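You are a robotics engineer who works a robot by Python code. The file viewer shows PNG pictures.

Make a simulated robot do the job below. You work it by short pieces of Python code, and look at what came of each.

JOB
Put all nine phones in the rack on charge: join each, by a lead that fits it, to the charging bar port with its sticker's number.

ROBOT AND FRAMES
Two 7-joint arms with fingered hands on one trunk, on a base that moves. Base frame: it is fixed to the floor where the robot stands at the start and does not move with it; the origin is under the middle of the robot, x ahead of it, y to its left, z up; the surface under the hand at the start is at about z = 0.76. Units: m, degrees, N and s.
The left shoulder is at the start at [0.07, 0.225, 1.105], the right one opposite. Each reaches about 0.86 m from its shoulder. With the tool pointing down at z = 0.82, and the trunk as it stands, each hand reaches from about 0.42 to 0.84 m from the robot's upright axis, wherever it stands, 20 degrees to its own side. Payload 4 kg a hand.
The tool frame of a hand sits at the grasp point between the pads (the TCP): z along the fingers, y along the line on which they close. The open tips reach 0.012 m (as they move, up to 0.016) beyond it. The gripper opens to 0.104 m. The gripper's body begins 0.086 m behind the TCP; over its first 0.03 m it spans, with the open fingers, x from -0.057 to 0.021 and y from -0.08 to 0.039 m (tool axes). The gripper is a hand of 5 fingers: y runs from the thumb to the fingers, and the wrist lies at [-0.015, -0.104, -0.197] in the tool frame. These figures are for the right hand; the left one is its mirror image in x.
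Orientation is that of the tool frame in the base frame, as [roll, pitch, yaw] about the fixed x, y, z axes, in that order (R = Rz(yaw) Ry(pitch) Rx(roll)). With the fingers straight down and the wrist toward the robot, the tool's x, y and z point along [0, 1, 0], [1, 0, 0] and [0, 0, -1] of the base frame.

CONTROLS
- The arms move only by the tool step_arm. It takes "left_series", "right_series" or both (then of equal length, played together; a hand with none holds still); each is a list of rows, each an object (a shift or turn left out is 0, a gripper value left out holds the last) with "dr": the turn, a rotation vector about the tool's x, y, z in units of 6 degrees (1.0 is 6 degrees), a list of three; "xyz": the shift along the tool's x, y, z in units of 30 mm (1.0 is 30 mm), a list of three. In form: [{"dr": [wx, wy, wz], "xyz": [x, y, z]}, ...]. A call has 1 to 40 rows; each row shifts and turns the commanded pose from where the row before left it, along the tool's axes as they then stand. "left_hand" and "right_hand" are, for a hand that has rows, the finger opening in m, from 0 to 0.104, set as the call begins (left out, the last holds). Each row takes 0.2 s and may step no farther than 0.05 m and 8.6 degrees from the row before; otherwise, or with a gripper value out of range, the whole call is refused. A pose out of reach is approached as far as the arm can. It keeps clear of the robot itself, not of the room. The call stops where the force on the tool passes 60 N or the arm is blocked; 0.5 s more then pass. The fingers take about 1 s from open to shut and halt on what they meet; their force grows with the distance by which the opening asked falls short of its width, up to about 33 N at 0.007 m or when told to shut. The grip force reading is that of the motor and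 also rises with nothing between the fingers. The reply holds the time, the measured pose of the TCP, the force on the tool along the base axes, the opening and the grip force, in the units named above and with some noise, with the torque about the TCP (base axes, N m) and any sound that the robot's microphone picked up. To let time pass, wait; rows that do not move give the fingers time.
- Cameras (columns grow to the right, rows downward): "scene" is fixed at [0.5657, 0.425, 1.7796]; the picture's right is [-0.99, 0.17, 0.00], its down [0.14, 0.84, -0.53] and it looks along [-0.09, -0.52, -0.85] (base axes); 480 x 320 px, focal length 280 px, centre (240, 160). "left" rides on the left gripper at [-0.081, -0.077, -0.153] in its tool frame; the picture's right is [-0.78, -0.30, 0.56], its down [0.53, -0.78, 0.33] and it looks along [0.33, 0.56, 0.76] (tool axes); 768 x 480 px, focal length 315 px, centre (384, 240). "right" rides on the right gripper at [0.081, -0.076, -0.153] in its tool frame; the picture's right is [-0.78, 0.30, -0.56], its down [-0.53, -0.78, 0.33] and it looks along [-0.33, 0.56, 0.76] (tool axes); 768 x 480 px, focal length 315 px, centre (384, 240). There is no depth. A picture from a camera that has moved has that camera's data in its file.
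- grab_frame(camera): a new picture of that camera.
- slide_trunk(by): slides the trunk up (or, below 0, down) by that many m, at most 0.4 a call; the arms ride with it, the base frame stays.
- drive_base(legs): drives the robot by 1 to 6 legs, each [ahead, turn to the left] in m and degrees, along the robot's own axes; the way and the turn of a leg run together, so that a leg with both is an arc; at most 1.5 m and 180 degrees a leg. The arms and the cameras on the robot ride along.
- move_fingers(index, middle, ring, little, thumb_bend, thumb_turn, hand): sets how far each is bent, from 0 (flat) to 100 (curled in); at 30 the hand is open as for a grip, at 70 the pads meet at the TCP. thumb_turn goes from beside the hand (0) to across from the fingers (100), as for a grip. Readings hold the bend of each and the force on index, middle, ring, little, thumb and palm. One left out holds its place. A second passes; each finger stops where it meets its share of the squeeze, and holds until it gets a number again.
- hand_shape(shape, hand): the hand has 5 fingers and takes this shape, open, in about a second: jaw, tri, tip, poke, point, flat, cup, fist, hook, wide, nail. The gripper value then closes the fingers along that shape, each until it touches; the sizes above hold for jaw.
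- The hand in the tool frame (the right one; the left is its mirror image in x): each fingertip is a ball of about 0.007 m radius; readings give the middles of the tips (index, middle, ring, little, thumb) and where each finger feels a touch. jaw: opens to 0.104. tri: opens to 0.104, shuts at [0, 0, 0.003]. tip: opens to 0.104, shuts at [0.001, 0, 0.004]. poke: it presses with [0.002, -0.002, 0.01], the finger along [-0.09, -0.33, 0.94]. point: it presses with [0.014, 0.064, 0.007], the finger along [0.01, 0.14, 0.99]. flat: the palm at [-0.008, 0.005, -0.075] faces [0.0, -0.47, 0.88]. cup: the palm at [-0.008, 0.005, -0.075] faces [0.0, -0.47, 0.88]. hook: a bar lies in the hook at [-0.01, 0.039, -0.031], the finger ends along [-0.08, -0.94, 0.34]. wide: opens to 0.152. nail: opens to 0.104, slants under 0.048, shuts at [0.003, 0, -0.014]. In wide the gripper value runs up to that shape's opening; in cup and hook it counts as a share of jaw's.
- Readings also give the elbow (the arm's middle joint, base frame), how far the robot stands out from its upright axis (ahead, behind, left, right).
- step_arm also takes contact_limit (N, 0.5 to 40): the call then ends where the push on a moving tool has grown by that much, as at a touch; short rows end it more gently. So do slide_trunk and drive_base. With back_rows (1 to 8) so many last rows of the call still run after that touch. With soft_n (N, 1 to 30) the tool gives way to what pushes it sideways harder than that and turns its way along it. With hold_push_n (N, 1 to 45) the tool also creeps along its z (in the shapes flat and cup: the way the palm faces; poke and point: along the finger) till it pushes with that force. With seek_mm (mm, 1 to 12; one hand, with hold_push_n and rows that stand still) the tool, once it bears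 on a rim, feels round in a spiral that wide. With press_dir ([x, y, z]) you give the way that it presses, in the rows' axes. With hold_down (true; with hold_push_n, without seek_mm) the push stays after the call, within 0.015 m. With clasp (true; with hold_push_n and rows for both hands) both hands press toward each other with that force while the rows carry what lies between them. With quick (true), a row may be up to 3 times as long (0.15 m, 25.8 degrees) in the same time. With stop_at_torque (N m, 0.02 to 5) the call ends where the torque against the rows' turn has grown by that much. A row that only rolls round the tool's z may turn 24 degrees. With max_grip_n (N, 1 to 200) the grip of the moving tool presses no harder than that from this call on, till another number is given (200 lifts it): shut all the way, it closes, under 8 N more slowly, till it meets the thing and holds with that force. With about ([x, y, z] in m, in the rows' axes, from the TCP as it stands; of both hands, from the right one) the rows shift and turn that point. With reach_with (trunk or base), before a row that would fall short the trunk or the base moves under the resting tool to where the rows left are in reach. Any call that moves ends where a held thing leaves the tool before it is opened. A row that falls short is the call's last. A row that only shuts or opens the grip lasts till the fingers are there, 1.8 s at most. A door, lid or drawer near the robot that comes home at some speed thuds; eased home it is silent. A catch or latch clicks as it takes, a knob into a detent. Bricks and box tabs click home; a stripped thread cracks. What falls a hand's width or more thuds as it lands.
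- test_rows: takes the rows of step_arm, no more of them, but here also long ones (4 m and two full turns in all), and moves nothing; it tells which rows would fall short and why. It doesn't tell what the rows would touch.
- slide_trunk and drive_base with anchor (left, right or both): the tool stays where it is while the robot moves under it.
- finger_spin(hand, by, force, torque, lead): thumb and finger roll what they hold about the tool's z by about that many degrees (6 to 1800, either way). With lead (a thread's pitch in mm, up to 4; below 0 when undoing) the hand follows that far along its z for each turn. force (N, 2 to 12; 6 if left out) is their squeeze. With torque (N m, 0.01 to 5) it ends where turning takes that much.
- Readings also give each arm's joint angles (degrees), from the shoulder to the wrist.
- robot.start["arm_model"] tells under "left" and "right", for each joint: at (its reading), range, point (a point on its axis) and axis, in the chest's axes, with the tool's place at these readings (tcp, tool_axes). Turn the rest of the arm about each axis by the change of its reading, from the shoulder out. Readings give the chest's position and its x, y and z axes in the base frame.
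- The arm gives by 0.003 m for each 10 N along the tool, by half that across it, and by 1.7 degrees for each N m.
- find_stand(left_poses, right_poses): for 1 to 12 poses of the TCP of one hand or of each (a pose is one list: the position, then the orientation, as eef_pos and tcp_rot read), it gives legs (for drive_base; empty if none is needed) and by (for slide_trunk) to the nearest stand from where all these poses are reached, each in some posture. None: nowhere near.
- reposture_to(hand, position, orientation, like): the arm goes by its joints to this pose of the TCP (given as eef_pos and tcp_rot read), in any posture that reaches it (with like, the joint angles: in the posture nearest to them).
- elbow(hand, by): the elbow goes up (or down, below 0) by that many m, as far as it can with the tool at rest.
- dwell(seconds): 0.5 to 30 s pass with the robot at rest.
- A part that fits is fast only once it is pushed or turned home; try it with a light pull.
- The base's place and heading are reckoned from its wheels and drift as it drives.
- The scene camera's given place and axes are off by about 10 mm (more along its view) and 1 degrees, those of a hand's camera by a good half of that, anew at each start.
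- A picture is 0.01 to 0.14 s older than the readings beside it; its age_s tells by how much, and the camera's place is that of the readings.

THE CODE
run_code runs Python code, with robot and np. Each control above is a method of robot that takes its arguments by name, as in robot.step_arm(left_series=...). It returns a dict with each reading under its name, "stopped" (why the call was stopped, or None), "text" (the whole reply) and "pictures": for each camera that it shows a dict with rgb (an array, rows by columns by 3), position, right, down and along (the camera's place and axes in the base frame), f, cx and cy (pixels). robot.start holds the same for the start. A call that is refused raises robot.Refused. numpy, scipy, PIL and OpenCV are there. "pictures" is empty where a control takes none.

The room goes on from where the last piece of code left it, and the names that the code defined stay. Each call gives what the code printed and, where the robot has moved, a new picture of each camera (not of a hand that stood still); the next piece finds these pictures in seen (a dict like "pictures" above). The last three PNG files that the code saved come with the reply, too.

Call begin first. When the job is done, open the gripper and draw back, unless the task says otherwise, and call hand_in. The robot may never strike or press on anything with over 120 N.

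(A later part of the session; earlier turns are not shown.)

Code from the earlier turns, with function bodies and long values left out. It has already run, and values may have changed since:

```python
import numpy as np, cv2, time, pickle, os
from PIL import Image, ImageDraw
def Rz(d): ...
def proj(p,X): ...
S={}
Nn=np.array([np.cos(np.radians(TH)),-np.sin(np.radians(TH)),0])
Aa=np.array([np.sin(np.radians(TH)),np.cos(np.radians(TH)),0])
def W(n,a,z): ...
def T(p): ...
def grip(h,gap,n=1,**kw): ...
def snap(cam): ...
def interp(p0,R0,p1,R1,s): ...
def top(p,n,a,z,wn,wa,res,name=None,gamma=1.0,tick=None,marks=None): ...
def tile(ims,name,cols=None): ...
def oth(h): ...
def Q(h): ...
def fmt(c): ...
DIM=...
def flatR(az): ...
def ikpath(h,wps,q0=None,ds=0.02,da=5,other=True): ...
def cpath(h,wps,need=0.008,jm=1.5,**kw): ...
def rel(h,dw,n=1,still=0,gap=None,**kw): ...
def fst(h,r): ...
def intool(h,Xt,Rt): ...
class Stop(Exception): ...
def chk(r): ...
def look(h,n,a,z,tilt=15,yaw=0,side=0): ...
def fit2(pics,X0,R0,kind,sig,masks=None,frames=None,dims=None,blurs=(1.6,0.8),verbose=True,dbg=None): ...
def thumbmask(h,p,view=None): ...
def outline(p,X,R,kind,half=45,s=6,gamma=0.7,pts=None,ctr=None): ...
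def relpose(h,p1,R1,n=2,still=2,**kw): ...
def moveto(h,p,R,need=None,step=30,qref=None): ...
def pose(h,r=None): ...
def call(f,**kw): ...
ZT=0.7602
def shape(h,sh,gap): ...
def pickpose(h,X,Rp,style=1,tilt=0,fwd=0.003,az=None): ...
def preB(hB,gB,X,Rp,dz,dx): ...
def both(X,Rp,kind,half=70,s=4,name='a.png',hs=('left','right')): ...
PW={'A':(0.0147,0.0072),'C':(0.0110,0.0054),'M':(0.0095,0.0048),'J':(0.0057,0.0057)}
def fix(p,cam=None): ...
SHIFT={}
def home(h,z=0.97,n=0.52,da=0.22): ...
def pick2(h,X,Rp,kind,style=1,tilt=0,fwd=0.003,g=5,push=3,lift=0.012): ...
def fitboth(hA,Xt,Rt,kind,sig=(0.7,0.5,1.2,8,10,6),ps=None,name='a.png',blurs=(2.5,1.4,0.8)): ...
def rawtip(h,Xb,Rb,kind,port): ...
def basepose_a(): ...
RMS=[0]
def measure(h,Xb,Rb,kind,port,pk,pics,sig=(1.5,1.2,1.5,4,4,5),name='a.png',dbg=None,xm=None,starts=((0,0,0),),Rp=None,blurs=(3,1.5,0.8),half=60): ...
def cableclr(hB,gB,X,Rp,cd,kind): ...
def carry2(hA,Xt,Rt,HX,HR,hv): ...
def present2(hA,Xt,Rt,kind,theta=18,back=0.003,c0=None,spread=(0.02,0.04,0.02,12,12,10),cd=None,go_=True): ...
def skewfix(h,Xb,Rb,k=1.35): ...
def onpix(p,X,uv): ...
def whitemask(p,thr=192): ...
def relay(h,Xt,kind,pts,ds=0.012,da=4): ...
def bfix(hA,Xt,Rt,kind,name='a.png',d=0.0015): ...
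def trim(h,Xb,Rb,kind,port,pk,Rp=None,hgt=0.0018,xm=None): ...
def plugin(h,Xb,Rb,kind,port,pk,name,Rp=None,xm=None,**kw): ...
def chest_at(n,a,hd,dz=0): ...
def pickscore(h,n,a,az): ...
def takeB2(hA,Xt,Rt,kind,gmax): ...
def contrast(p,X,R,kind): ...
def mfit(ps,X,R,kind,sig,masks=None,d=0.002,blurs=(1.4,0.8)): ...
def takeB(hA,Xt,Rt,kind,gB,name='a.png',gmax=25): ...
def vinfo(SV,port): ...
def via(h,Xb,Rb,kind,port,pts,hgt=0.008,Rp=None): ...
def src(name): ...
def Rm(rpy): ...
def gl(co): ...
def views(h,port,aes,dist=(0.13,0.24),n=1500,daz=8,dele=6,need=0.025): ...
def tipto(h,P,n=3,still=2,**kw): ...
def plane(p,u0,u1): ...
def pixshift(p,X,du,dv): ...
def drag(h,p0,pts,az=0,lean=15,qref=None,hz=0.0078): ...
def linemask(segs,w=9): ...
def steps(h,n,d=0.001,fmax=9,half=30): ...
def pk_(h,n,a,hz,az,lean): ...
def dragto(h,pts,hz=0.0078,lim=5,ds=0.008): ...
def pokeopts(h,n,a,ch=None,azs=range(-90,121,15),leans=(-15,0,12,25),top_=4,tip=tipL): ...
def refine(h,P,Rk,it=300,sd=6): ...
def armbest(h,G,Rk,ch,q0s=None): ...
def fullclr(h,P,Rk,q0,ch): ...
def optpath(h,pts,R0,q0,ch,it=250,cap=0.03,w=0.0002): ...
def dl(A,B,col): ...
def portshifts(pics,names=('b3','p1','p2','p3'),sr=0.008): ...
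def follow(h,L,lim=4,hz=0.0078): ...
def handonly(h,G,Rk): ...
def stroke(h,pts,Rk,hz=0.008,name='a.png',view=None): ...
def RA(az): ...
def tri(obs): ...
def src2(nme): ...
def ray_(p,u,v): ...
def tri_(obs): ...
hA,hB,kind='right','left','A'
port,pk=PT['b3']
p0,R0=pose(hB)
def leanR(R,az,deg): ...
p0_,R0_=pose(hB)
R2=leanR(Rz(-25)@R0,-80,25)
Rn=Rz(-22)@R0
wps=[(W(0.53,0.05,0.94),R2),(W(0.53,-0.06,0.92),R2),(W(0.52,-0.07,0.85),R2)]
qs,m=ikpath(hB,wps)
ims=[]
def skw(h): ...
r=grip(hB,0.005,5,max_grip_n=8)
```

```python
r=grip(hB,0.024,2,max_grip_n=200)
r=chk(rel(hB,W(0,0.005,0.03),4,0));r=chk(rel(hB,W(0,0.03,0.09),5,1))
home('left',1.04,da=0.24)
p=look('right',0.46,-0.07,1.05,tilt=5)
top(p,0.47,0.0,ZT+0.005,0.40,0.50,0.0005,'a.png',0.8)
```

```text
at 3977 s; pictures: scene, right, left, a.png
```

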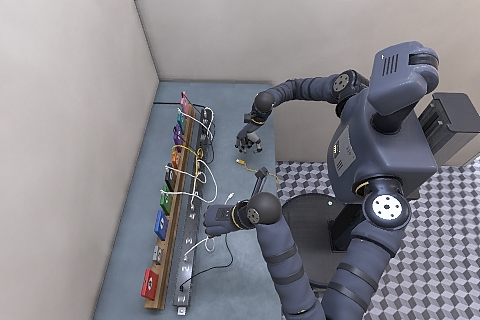

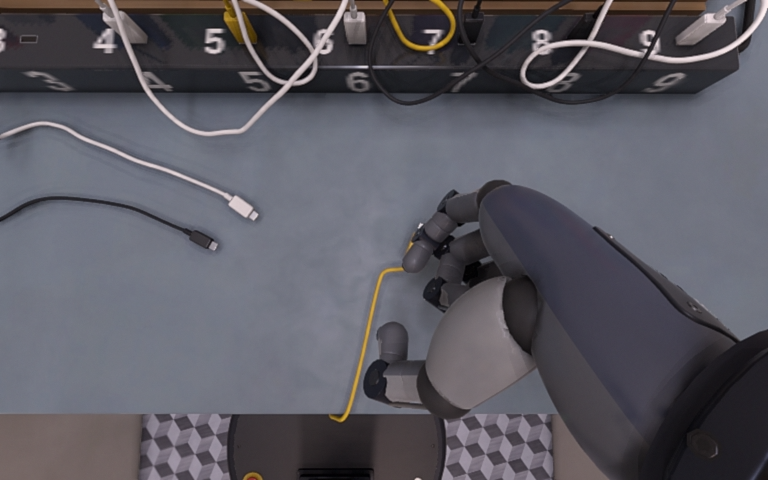

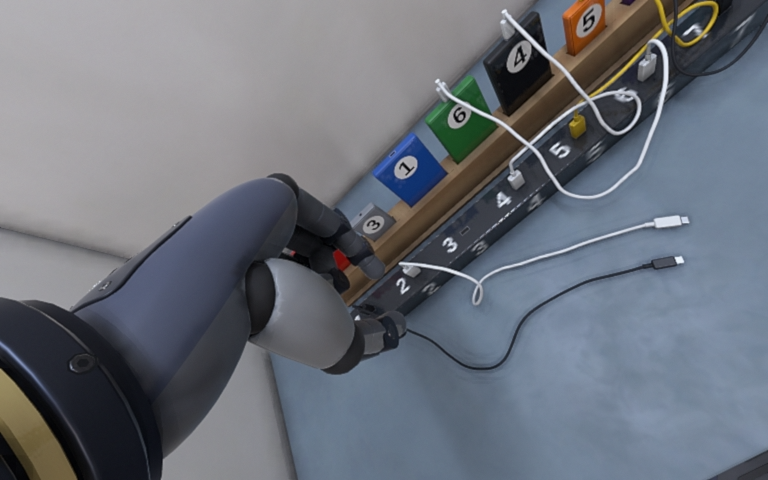

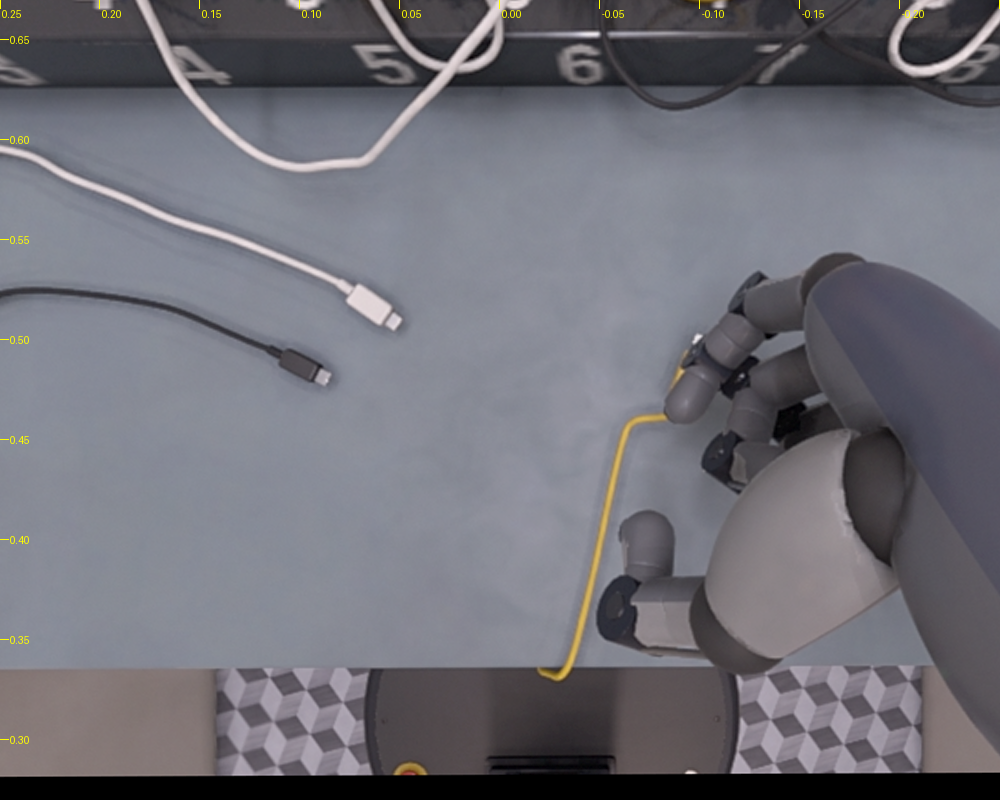

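```python
X,R=W(0.481,-0.095,ZT+0.004),flatR(-22)
sc,q=pickscore('right',0.481,-0.095,-22);print(sc,q.round())
shape('right','nail',DIM[kind][1]+0.009);G,Rg=pickpose('right',X,R,1,0,0.003)
moveto('right',G+[0,0,0.05],Rg,qref=q);p=snap('right')
outline(fix(p),X,R,kind,80,5).save('a.png')
```

```text
1.4 [ 17.  32. -22. 113.  59. -81. -32.]
at 3991 s; pictures: scene, right, a.png
```

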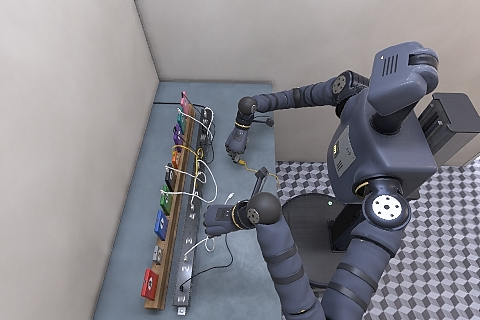

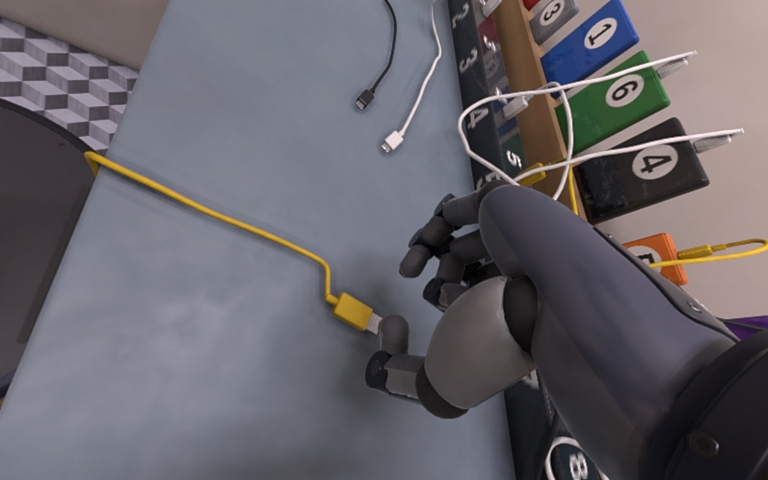

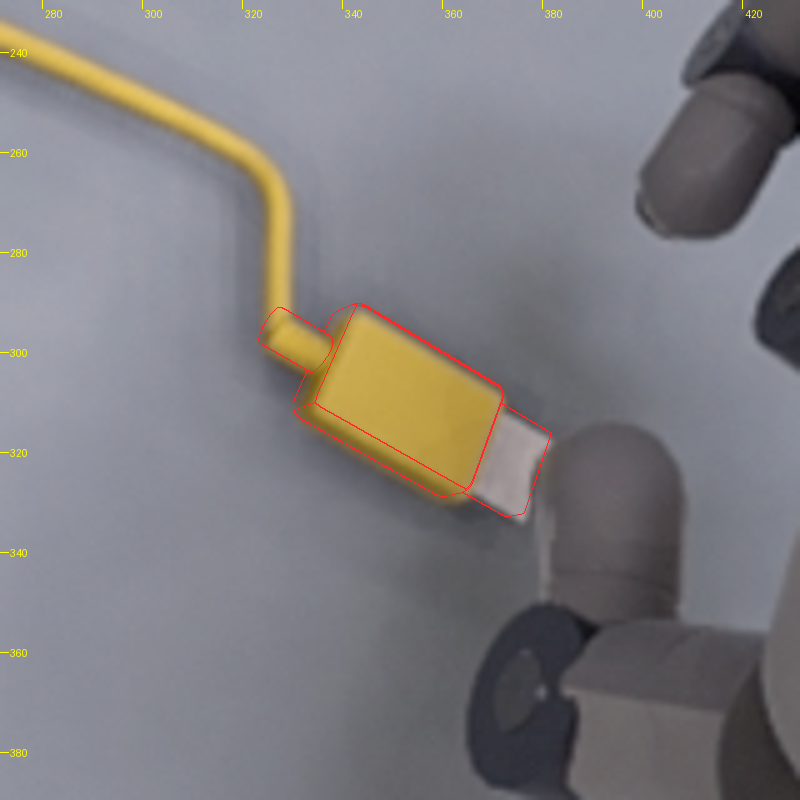

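```python
h='right'
X,R=fit2([p],X,R,kind,[2,2,0,0,0,4],masks=[thumbmask(h,p)],blurs=(1.4,0.8))
G,Rg=pickpose(h,X,R,1,0,0.003);chk(cpath(h,[(G+[0,0,0.02],Rg)],still=2));p=snap(h)
X1,R1_=fit2([p],X,R,kind,[2,2,0,0,0,4],masks=[thumbmask(h,p)],blurs=(1.4,0.8));i0=outline(fix(p),X1,R1_,kind,45,5)
if np.linalg.norm(X1-X)>0.003 or RMS[0]>9: i0.save('a.png');raise Stop('moved')
X,R=X1,R1_
Xt,Rt,im=pick2(h,X,R,kind);tile([i0,im],'a.png')
```

```text
fit2 A x 0.3(0.1) y -0.9(0.0) Y 0.4(0.2) rms 5.9 
fit2 A x 0.4(0.1) y 0.0(0.0) Y -0.2(0.2) rms 5.6 
  tips [[0.0014, 0.0202, -0.0139], [0.0013, -0.0196, -0.0153]] touch [[0.0056, 0.0155, -0.0067]] ff [1.1, 0.0, 0.1, 0.0, 0.0, 0.1] grip 0.0 gap 0.0248 h [7.4 8.8] F [-0.2  0.1  0.7] stopped in row 7 (right hand): the force on the tool changed by as much as was asked; the commanded pose now lies on the row's line, as far along as the tool got
  tips [[0.0014, 0.0202, -0.0139], [0.0013, -0.0196, -0.0153]] touch [[0.0059, 0.016, -0.0079]] ff [3.1, 0.1, 0.0, 0.1, 0.0, 0.1] grip 0.3 gap 0.0253 h [7.  8.4] F [0.2 0.2 2.6] 
  tips [[0.0032, 0.012, -0.0142], [0.0026, -0.0146, -0.0144]] touch [[0.0031, 0.01, -0.0095], [0.0027, -0.0091, -0.0141]] ff [6.9, 0.0, 0.0, 0.1, 4.8, 0.0] grip 4.3 gap 0.0123 h [7.3 7.5] F [0.3 0.4 2.8] 
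  tips [[0.0023, 0.0133, -0.0143], [0.003, -0.0145, -0.0156]] touch [[0.003, 0.0084, -0.0139], [0.0033, -0.0082, -0.0153]] ff [4.0, 0.1, 0.1, 0.0, 3.9, 0.0] grip 5.2 gap 0.012 h [18.7 20.1] F [ 0.3 -0.  -0.2] 
fit2 A x -1.2(0.2) y 0.7(0.1) z 0.6(0.3) R -5.4(0.6) P -2.2(0.3) Y -0.4(0.2) rms 6.6 
  in hand [ 0.0072 -0.0003 -0.0115]
at 4004 s; pictures: scene, right, a.png
```

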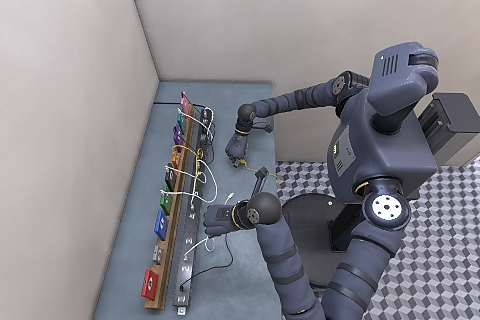

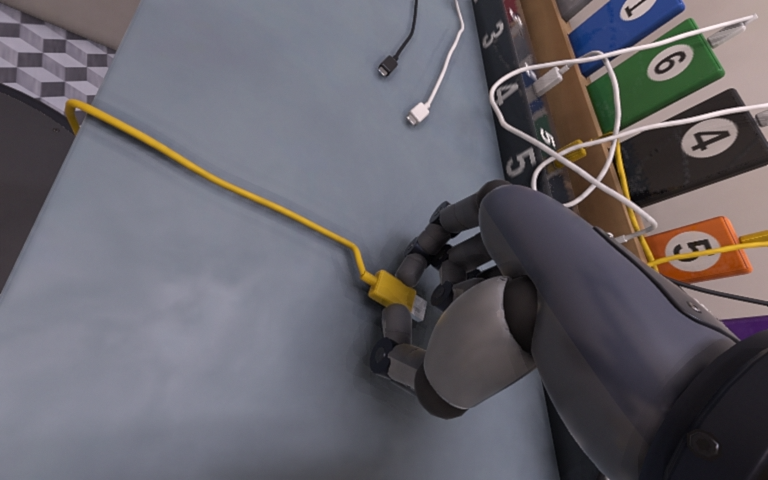

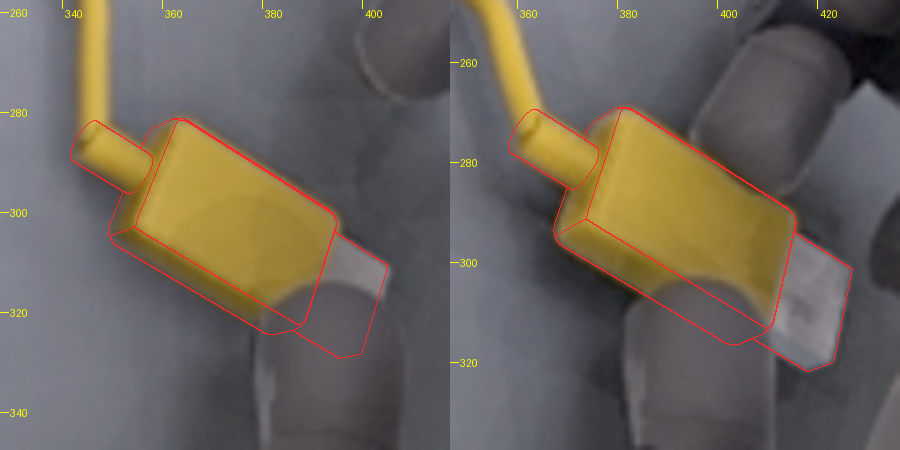

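```python
r=relay('right',Xt,kind,[(0.49,-0.08,0.07,-22),(0.51,0.03,0.12,-25),(0.52,0.15,0.13,-30)],ds=0.01,da=4)
Image.fromarray(snap('right')['rgb']).save('b.png')
Xt,Rt,gB=present2(hA,Xt,Rt,kind,theta=16,c0=[0.52,0.11,0.93,-42,8,62])
Xt,Rt=fitboth(hA,Xt,Rt,kind,sig=(0.7,0.5,0.8,5,5,4),blurs=(1.4,0.8))[:2]
print(T(fix(snap('right'))['position']))
```

```text
relay {'table': 0.048, 'bar': 0.088, 'rack': 0.151, 'phones': 0.153, 'wall': 0.162, 'body': 0.149, 'other': 0.109, 'jm': 23.995} [ 48.   3. -47. 100.  42. -90.   4.]
  tips [[0.0028, 0.0126, -0.0141], [0.0033, -0.0148, -0.0143]] touch [[0.0027, 0.0072, -0.0128], [0.003, -0.0095, -0.0145]] ff [3.6, 0.0, 0.1, 0.1, 3.7, 0.0] grip 5.1 gap 0.0116 h [132.2 132.5] F [0.3 0.2 0.2] 
200
  1.10 cc 0.0073 [  0.527   0.104   0.918 -45.181  12.965  64.991] [ 10.  19. -40. 117.  -7. -11.  41.] [  32.   48.  -39.  109.  126.  -48. -119.] [ 0.58 -0.56  0.59]
  carry {'table': 0.035, 'bar': 0.131, 'rack': 0.155, 'phones': 0.155, 'wall': 0.273, 'body': 0.057, 'other': 0.112, 'jm': 26.922}
  tips [[0.0028, 0.0126, -0.0141], [0.0026, -0.0152, -0.0152]] touch [[0.0028, 0.0066, -0.0143], [0.0031, -0.0083, -0.0154]] ff [4.1, 0.0, 0.0, 0.1, 4.3, 0.0] grip 5.6 gap 0.0117 h [168.8 144.7] F [-0.2 -0.2  0.1] 
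fit2 A x 0.6(0.1) y 0.2(0.1) z -1.3(0.2) R -2.2(0.5) P 2.0(0.3) Y 3.5(0.2) rms 8.8 
  in A [ 0.0066 -0.0002 -0.0102] [-7.7  0.2  2.9]
fit2 A x -0.8(0.1) y -0.8(0.0) z 1.3(0.1) R -0.5(0.4) P 0.4(0.2) Y -0.8(0.2) rms 7.9 
[0.3615 0.048  0.9252]
at 4037 s; pictures: scene, right, left, b.png, a.png
```

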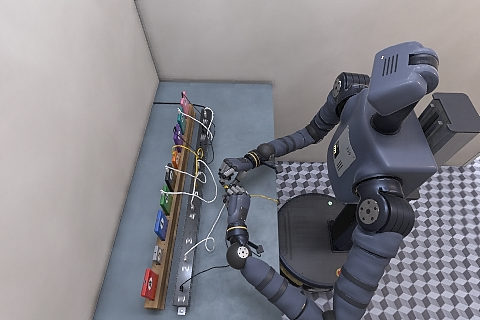

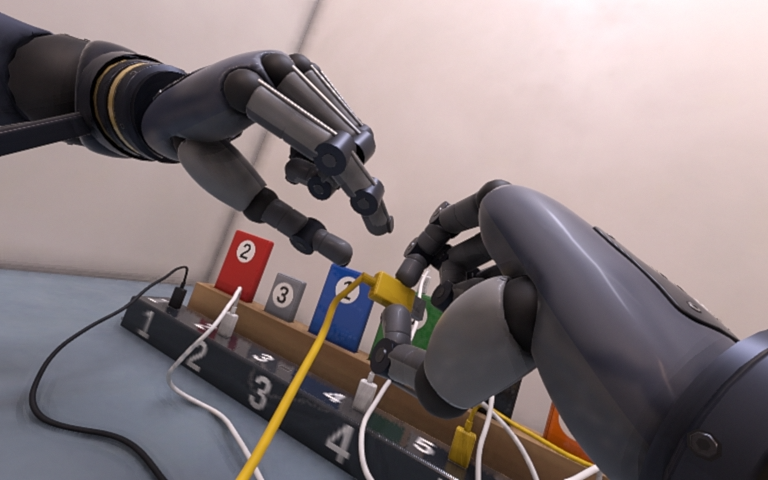

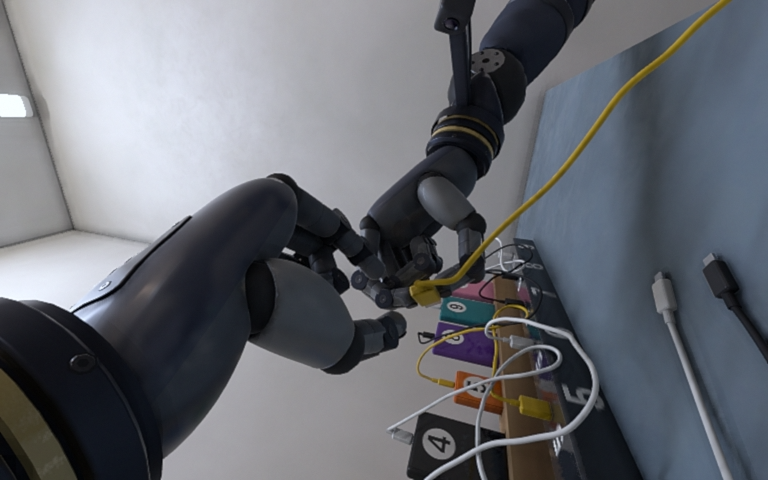

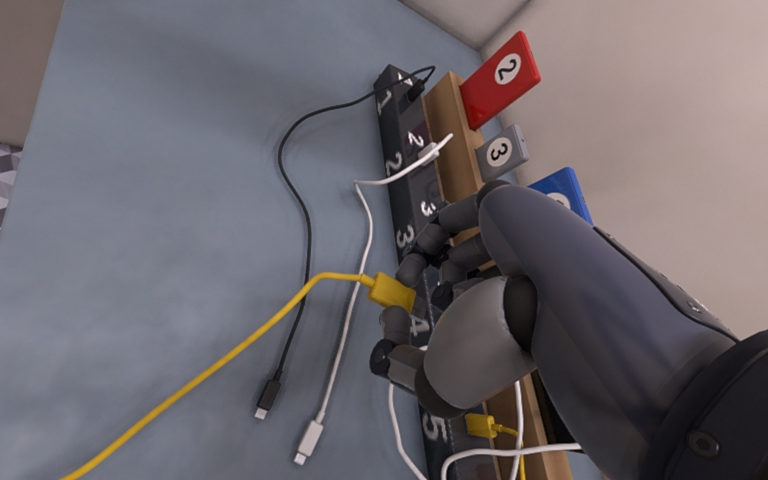

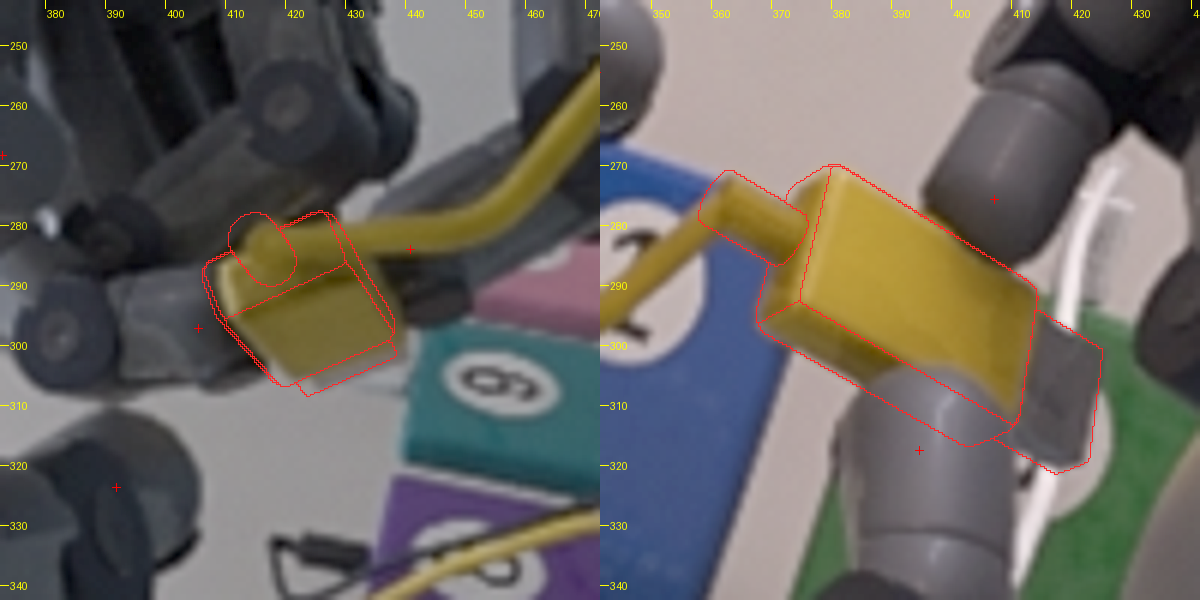

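```python
X,Rp=intool(hA,Xt,Rt);X1=pixshift(fix(snap(hB)),X,2.0,1.3);tp,tR=pose(hA);Xt=tR.T@(X1-tp);X,Rp=intool(hA,Xt,Rt)
r=chk(relpose(hB,*preB(hB,gB,X,Rp,0.0,0.0),n=6,still=2));ps,im1=both(X,Rp,kind,40,6,None);print(r['left_finger forces'])
r=grip(hB,DIM[kind][2]+0.006,3);fst(hB,r)
r=grip(hB,0.0,6,max_grip_n=7);fst(hB,r)
if r['stopped']: r=chk(grip(hB,0.0,5,max_grip_n=7));fst(hB,r)
fst(hA,S);print('skew %.1f'%skw(hB))
tile(im1+both(X,Rp,kind,40,6,None)[1],'a.png',4)
```

```text
[0.1, 0.1, 0.0, 0.1, 0.0, 0.0]
  tips [[-0.0018, 0.0123, 0.0043], [0.0005, -0.015, 0.0022]] touch [] ff [0.0, 0.1, 0.1, 0.1, 0.0, 0.0] grip 0.1 gap 0.015 h [161.3 149.4] F [-0.   0.3 -0.2] 
  tips [[-0.0013, 0.0089, 0.0035], [-0.0002, -0.0091, 0.0026]] touch [[-0.0014, 0.0059, 0.0038], [-0.0002, -0.0035, 0.0024]] ff [6.7, 0.0, 0.0, 0.0, 6.5, 0.0] grip 6.7 gap 0.0035 h [160.2 151.9] F [ 0.1 -0.5  0.2] 
  tips [[0.0028, 0.0126, -0.0141], [0.0029, -0.0152, -0.0143]] touch [[0.0028, 0.0071, -0.0144], [0.0032, -0.0091, -0.0143]] ff [4.1, 0.0, 0.0, 0.1, 4.7, 0.1] grip 5.4 gap 0.0116 h [168.8 144.4] F [-0.1  0.2 -0.3] 
skew 3.5
at 4046 s; pictures: scene, left, a.png
```

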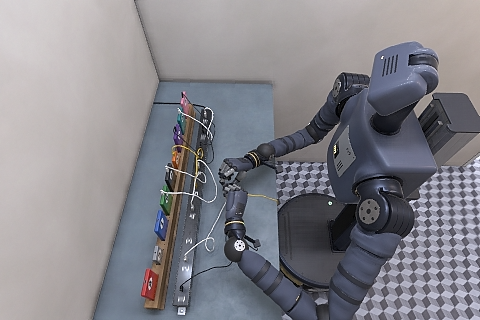

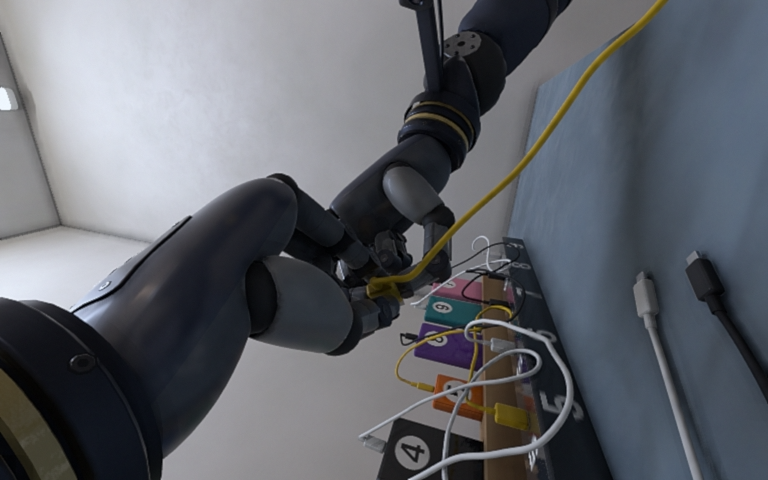

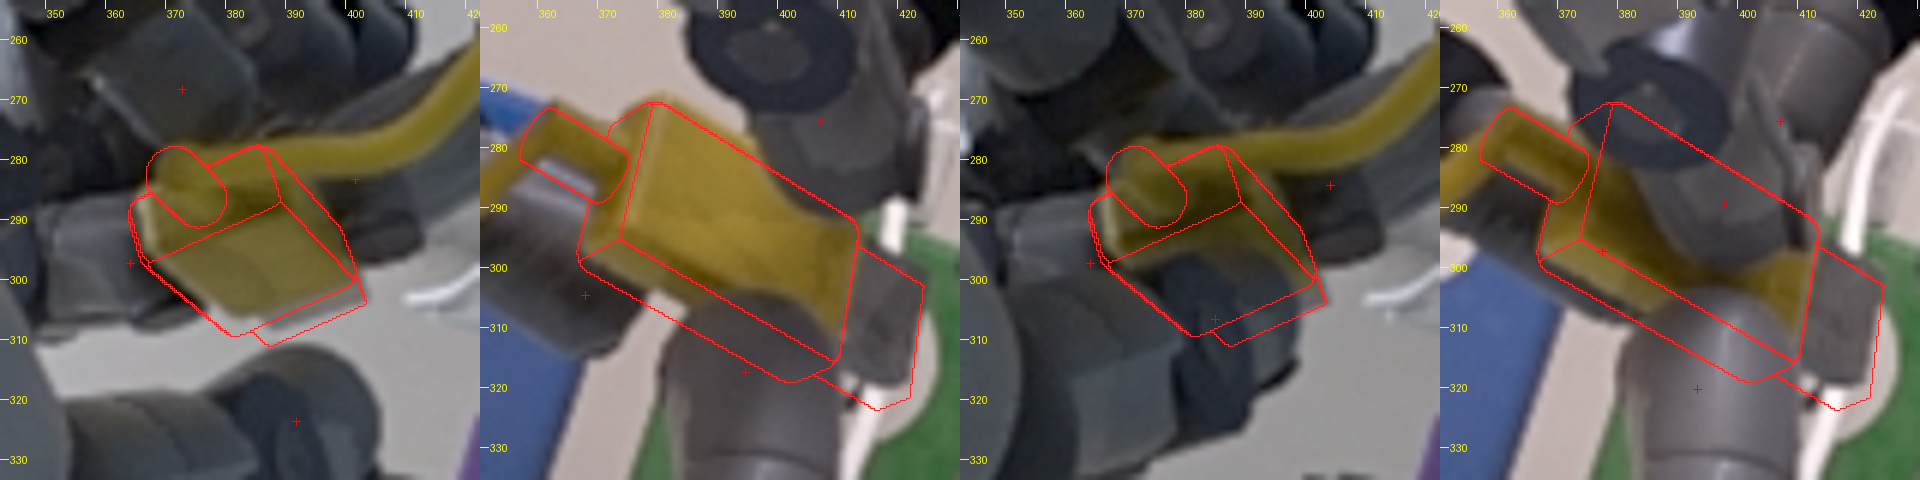

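```python
p_,R_=pose(hB);Xb,Rb=R_.T@(X-p_),R_.T@Rp;Xb[1]+=0.0005
r=grip(hA,0.032,4,max_grip_n=200);fst(hB,r);print('skew %.1f'%skw(hB))
chk(rel(hA,Rp[:,0]*0.025+Rp[:,2]*0.012,3,0));r=chk(rel(hA,Rp[:,0]*0.01+Rp[:,2]*0.05,3,1))
fst(hB,r);print('skew %.1f'%skw(hB))
Xw,Rw=intool(hB,Xb,Rb);tile(both(Xw,Rw,kind,45,7,None)[1],'b.png')
home(hA,1.04,da=0.16);fst(hB,S);print('skew %.1f'%skw(hB))
```

```text
tips [[-0.0013, 0.0089, 0.0035], [-0.0002, -0.0091, 0.0026]] touch [[-0.0006, 0.0058, 0.0048], [-0.0006, -0.003, 0.0031]] ff [6.5, 0.0, 0.0, 0.0, 6.6, 0.0] grip 6.9 gap 0.0035 h [160.2 151.9] F [-0. -0. -0.] 
skew 3.5
  tips [[-0.0013, 0.0089, 0.0035], [-0.001, -0.0088, 0.0034]] touch [[-0.001, 0.0053, 0.004], [-0.0014, -0.003, 0.0032]] ff [6.6, 0.0, 0.0, 0.0, 6.6, 0.0] grip 6.5 gap 0.0035 h [160.1 151. ] F [-0.5  0.1  0.6] 
skew 1.0
  tips [[-0.0012, 0.0094, 0.0043], [-0.0002, -0.0086, 0.0028]] touch [[-0.0003, 0.0036, 0.004], [-0.0013, -0.0037, 0.0024]] ff [6.8, 0.1, 0.0, 0.1, 6.8, 0.0] grip 7.3 gap 0.0034 h [160.8 152.6] F [-0.3  0.  -0.3] 
skew 3.2
at 4067 s; pictures: scene, right, b.png
```

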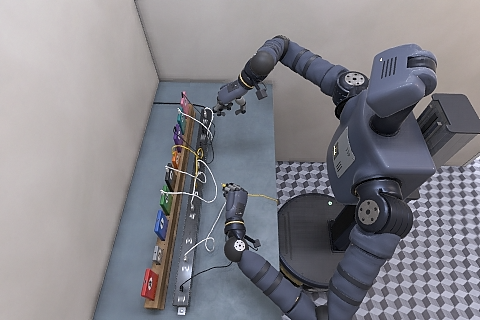

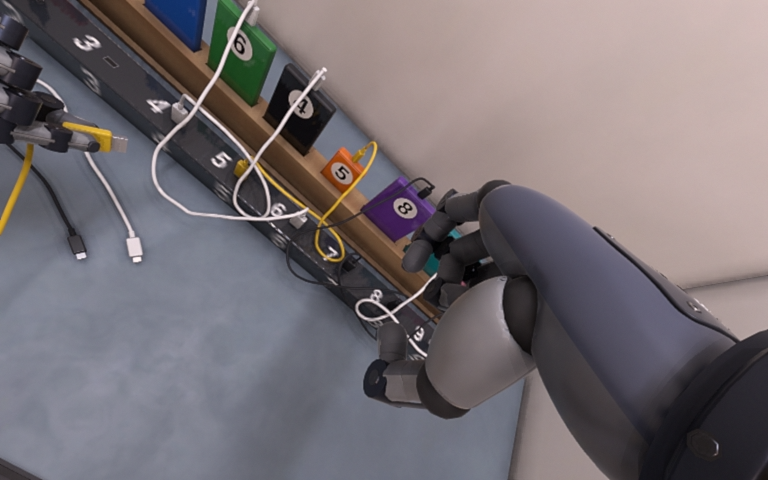

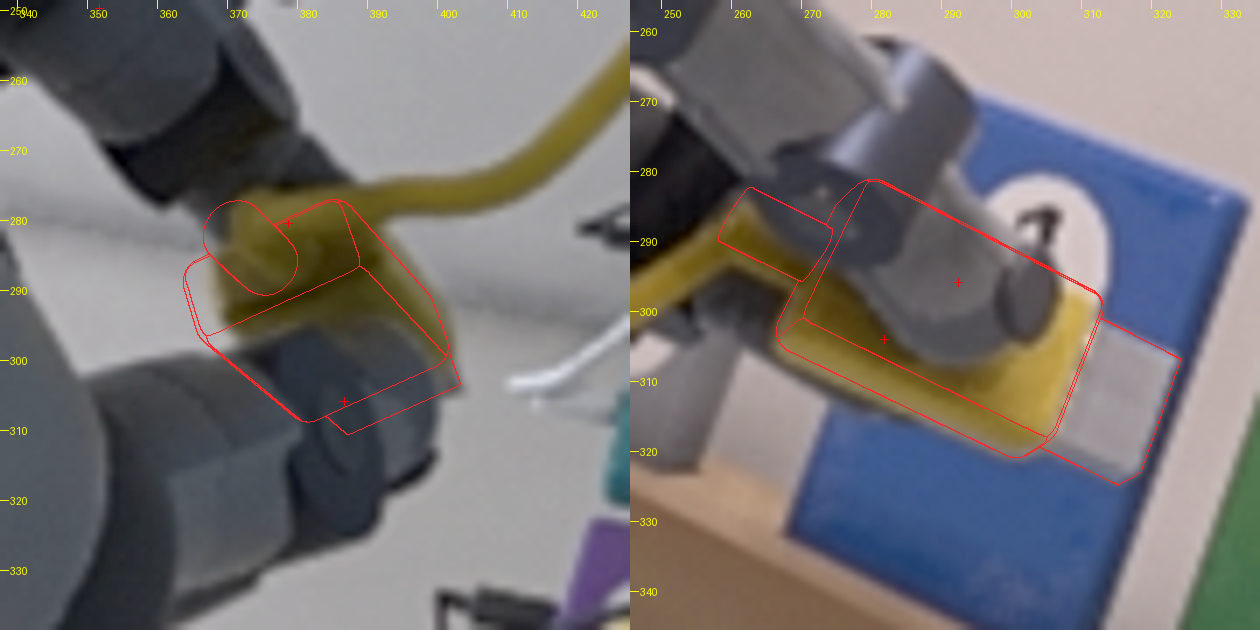

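```python
Xb,Rb=skewfix(hB,Xb,Rb,k=0.8)
via(hB,Xb,Rb,kind,port,[(0.53,0.15,0.94,0.3),(0.57,0.215,0.93,0.85)]);print('skew %.1f'%skw(hB))
SV=views(hB,port,[(160,26),(112,26)],daz=10,dist=(0.13,0.28));print('skew %.1f'%skw(hB));fst(hB,S)
X,R=intool(hB,Xb,Rb)
tile([outline(fix(q),X,R,kind,60,6,ctr=proj(fix(q),port+[0,0,0.012]),pts=[port]) for q in SV],'a.png')
```

```text
skew 3.2
  via {'table': 0.077, 'bar': 0.036, 'rack': 0.018, 'phones': 0.021, 'wall': 0.048, 'body': 0.163, 'other': 0.225, 'reach': -1.0, 'jm': 1.0} [ 111.   41. -146.   92.  163.    1.  -16.]
  tips [[-0.0012, 0.0094, 0.0043], [-0.0002, -0.0086, 0.0028]] touch [[-0.001, 0.0035, 0.0042], [-0.0002, -0.0036, 0.0028]] ff [6.5, 0.1, 0.1, 0.0, 6.5, 0.1] grip 7.1 gap 0.0033 h [71.7 72.8] F [ 0.2  0.2 -0.2] 
   [ 40.  34. -31.  99.  39. -77.  40.] 0.178
skew 3.2
  view -156 0.217 23.0 [  83.  -10. -108.   86.   32.  -45.  -64.]
  view -122 0.265 27.0 [  93.   15. -115.  108.   32.  -22.  -91.]
skew 3.2
  tips [[-0.0012, 0.0094, 0.0043], [-0.0002, -0.0086, 0.0028]] touch [[-0.001, 0.0044, 0.0036], [-0.0002, -0.0037, 0.0039]] ff [6.4, 0.1, 0.0, 0.1, 6.5, 0.0] grip 7.0 gap 0.0033 h [71.5 72.7] F [-0.4 -0.1 -0.2]
at 4087 s; pictures: scene, right, left, a.png
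```

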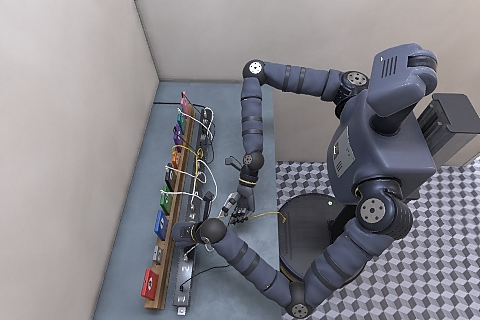

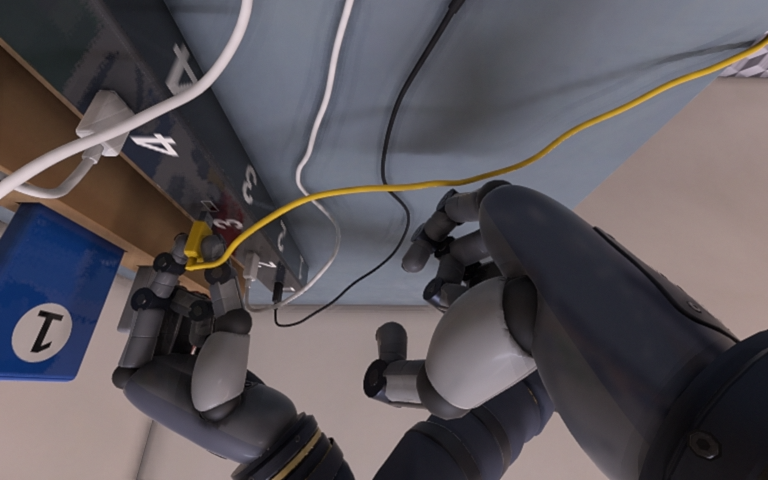

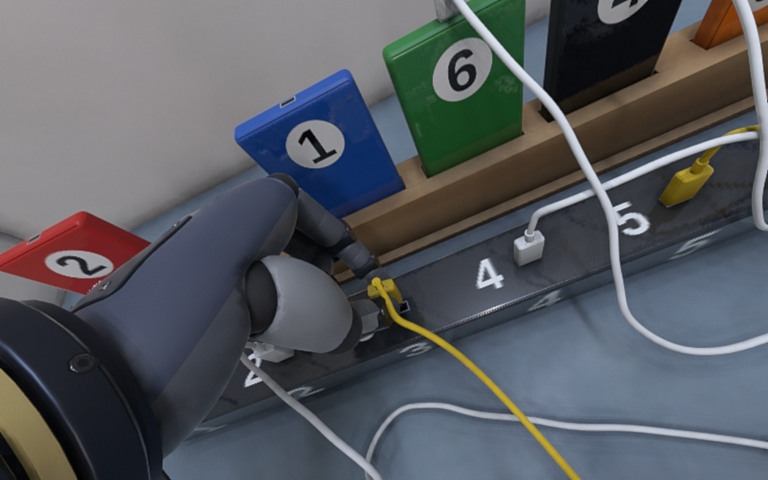

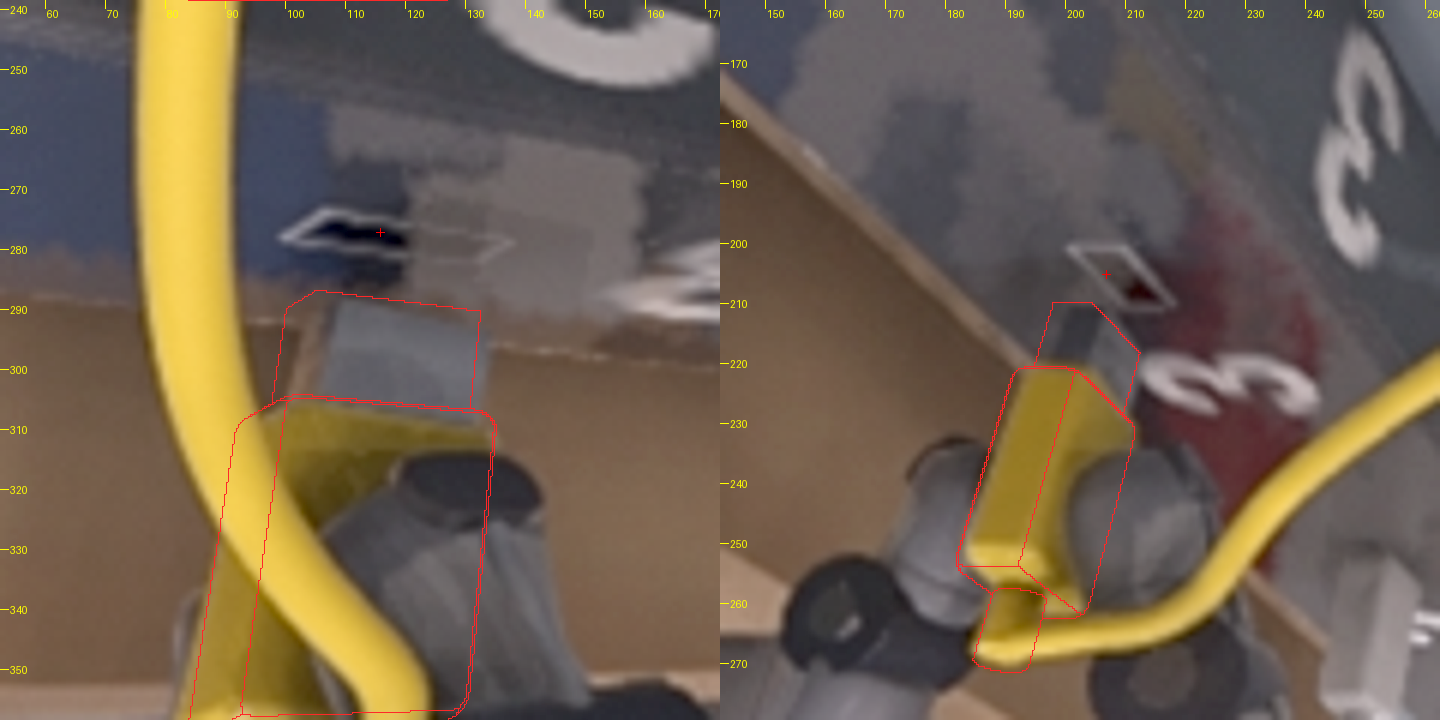

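```python
print(src2('linemask'))
Xb1,Rb1=measure(hB,Xb,Rb,kind,port,pk,SV,sig=(1.2,1.2,1.2,8,4,5),blurs=(1.8,0.8),starts=((0,0,0,0),(0,0,0,8),(0,0,0,-8)),half=45,
  xm=[[[(80,290),(84,305),(92,322),(104,338),(116,352),(118,362)],[(86,290),(90,305),(98,322),(110,338)]],[[(186,268),(200,267),(215,263),(225,252)]]],xr=[(118.3,277.7),(208.8,205.6)])
```

```text
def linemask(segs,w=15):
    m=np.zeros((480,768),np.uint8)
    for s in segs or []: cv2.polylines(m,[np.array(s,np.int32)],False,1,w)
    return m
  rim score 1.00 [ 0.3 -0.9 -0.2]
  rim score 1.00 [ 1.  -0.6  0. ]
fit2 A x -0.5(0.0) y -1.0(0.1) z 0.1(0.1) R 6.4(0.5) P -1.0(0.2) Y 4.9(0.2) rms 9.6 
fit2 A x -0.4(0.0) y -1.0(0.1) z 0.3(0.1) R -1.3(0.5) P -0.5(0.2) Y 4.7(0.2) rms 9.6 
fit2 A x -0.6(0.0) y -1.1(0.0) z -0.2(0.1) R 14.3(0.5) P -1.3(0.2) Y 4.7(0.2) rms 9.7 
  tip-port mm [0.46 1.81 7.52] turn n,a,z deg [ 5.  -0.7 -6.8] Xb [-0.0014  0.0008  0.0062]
at 4087 s; pictures: a.png
```

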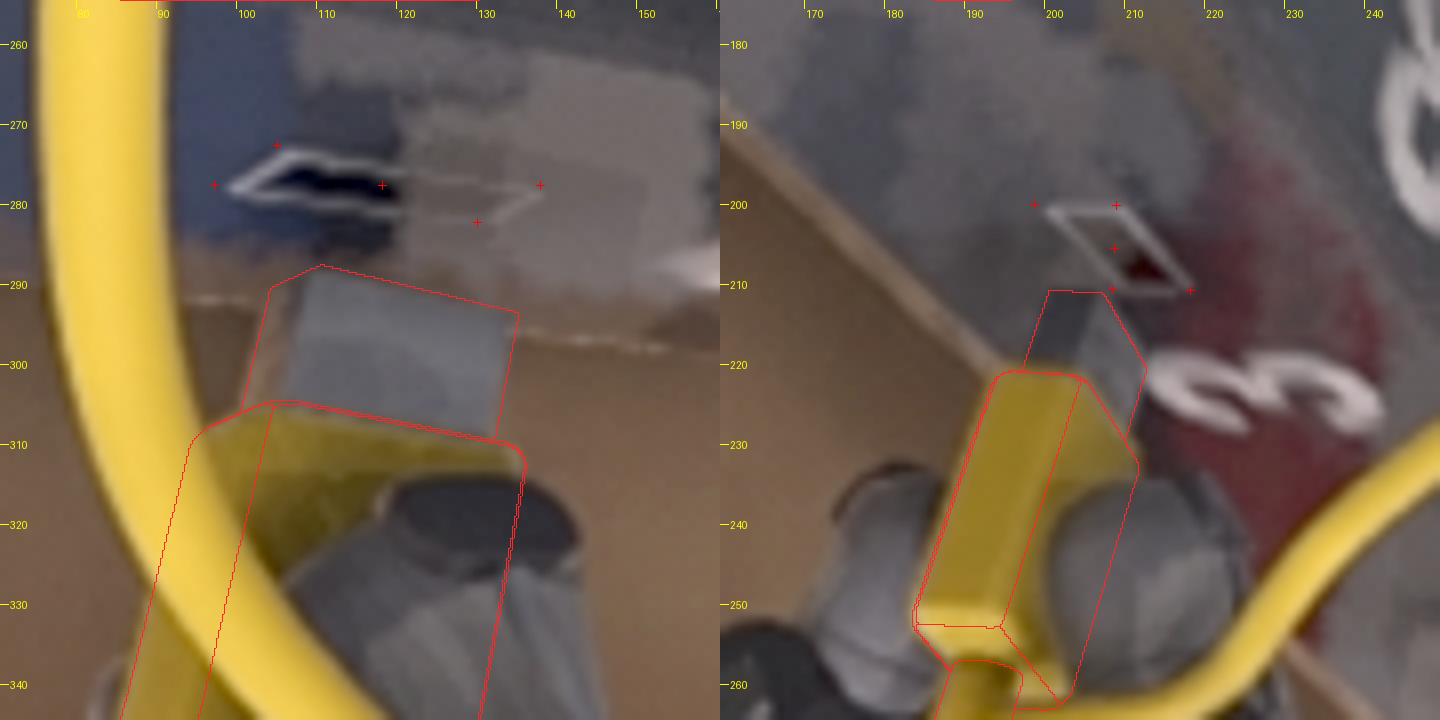

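```python
Xb,Rb=Xb1,Rb1
im=trim(hB,Xb,Rb,kind,port,pk,xm=[[(186,262),(200,261),(215,257),(228,246)]]);im.save('b.png')
steps(hB,5,0.001,3.5);fst(hB,S);print('skew %.1f'%skw(hB))
```

```text
trim -0.25 mm along [-0.85  0.52  0.  ] rms 7.4
[-0.9  0.6  0.4] [ 0.1 -0.2 -0.1] ff [6.4 6.4] skew 3
[-1.3  0.6  0.9] [ 0.3 -0.1  0.1] ff [6.8 6.4] skew 3
[-0.5  0.3 -1.4] [ 0.3 -0.5  0.7] ff [6.7 6.7] skew 3
[-0.5  0.5 -1.8] [0.2 0.2 1.6] ff [7.  6.8] skew 3
[-1.   0.1 -1.2] [0.  0.8 4. ] ff [7.2 7.1] skew 3
  tips [[-0.0012, 0.0094, 0.0043], [-0.0002, -0.0086, 0.0028]] touch [[-0.0006, 0.004, 0.0039], [-0.0002, -0.0045, 0.0028]] ff [7.2, 0.0, 0.1, 0.0, 7.1, 0.1] grip 6.8 gap 0.0034 h [60.9 62.4] F [0.  0.8 4. ] 
skew 3.2
at 4093 s; pictures: scene, left, b.png
```

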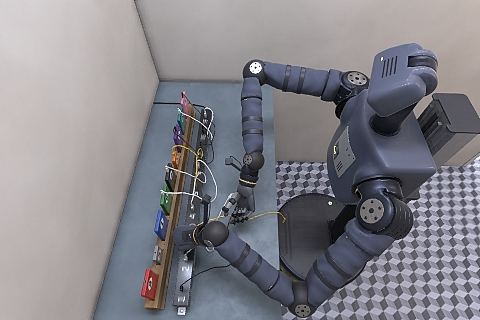

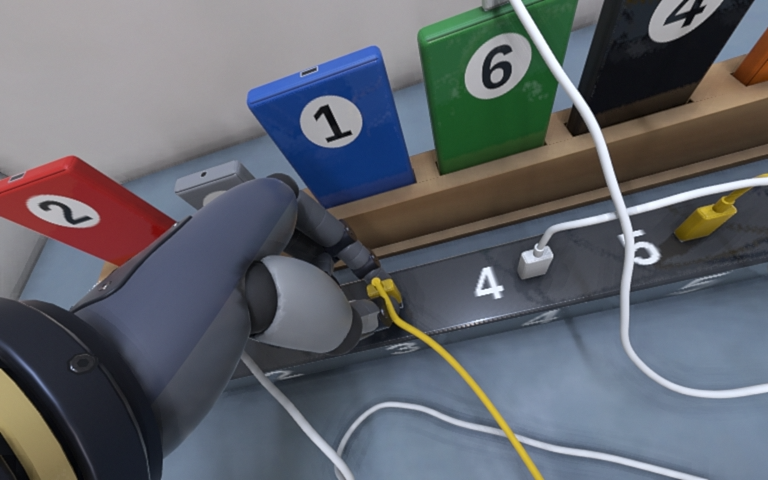

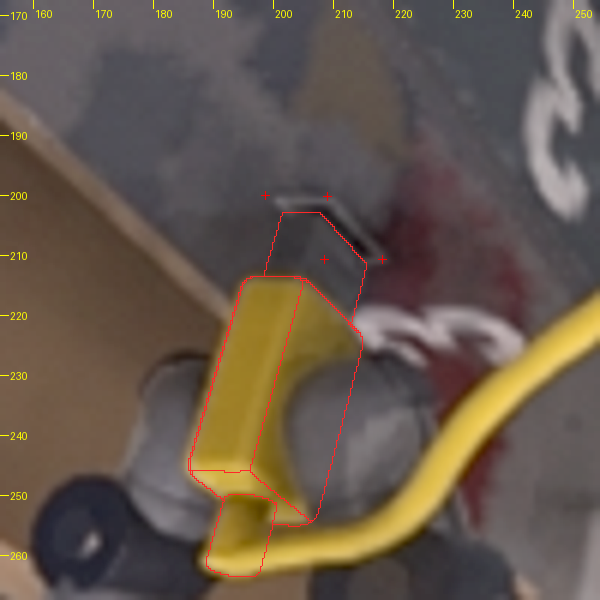

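```python
def sidepic(h,half=30,z=12):
    p=fix(snap(oth(h)));p={k:p[k] for k in p if k!='tp'};p['position']=p['position']+SHIFT[h];Xw,Rw=intool(h,Xb,Rb)
    w,hh=PW[pk];cs=[port+i*w/2*Aa+j*hh/2*Nn for i in(-1,1) for j in(-1,1)]
    u,v=proj(p,port+[0,0,0.005]);u0,v0=int(u-half),int(v-half)
    raw=Image.fromarray((255*(p['rgb']/255.)**0.75).astype(np.uint8)).crop((u0,v0,u0+2*half,v0+2*half)).resize((2*half*z,2*half*z),Image.BICUBIC)
    return [raw,outline(p,Xw,Rw,kind,half,z,pts=cs,ctr=np.array([u,v]))]
tile(sidepic(hB),'a.png',2)
r=call(robot.dwell,seconds=1.0);print(rawtip(hB,Xb,Rb,kind,port).round(1),T(r['left_mean force']).round(1))
```

```text
[-0.9  0.2 -1.2] [0.3 0.8 3.6]
at 4094 s; pictures: scene, a.png
```

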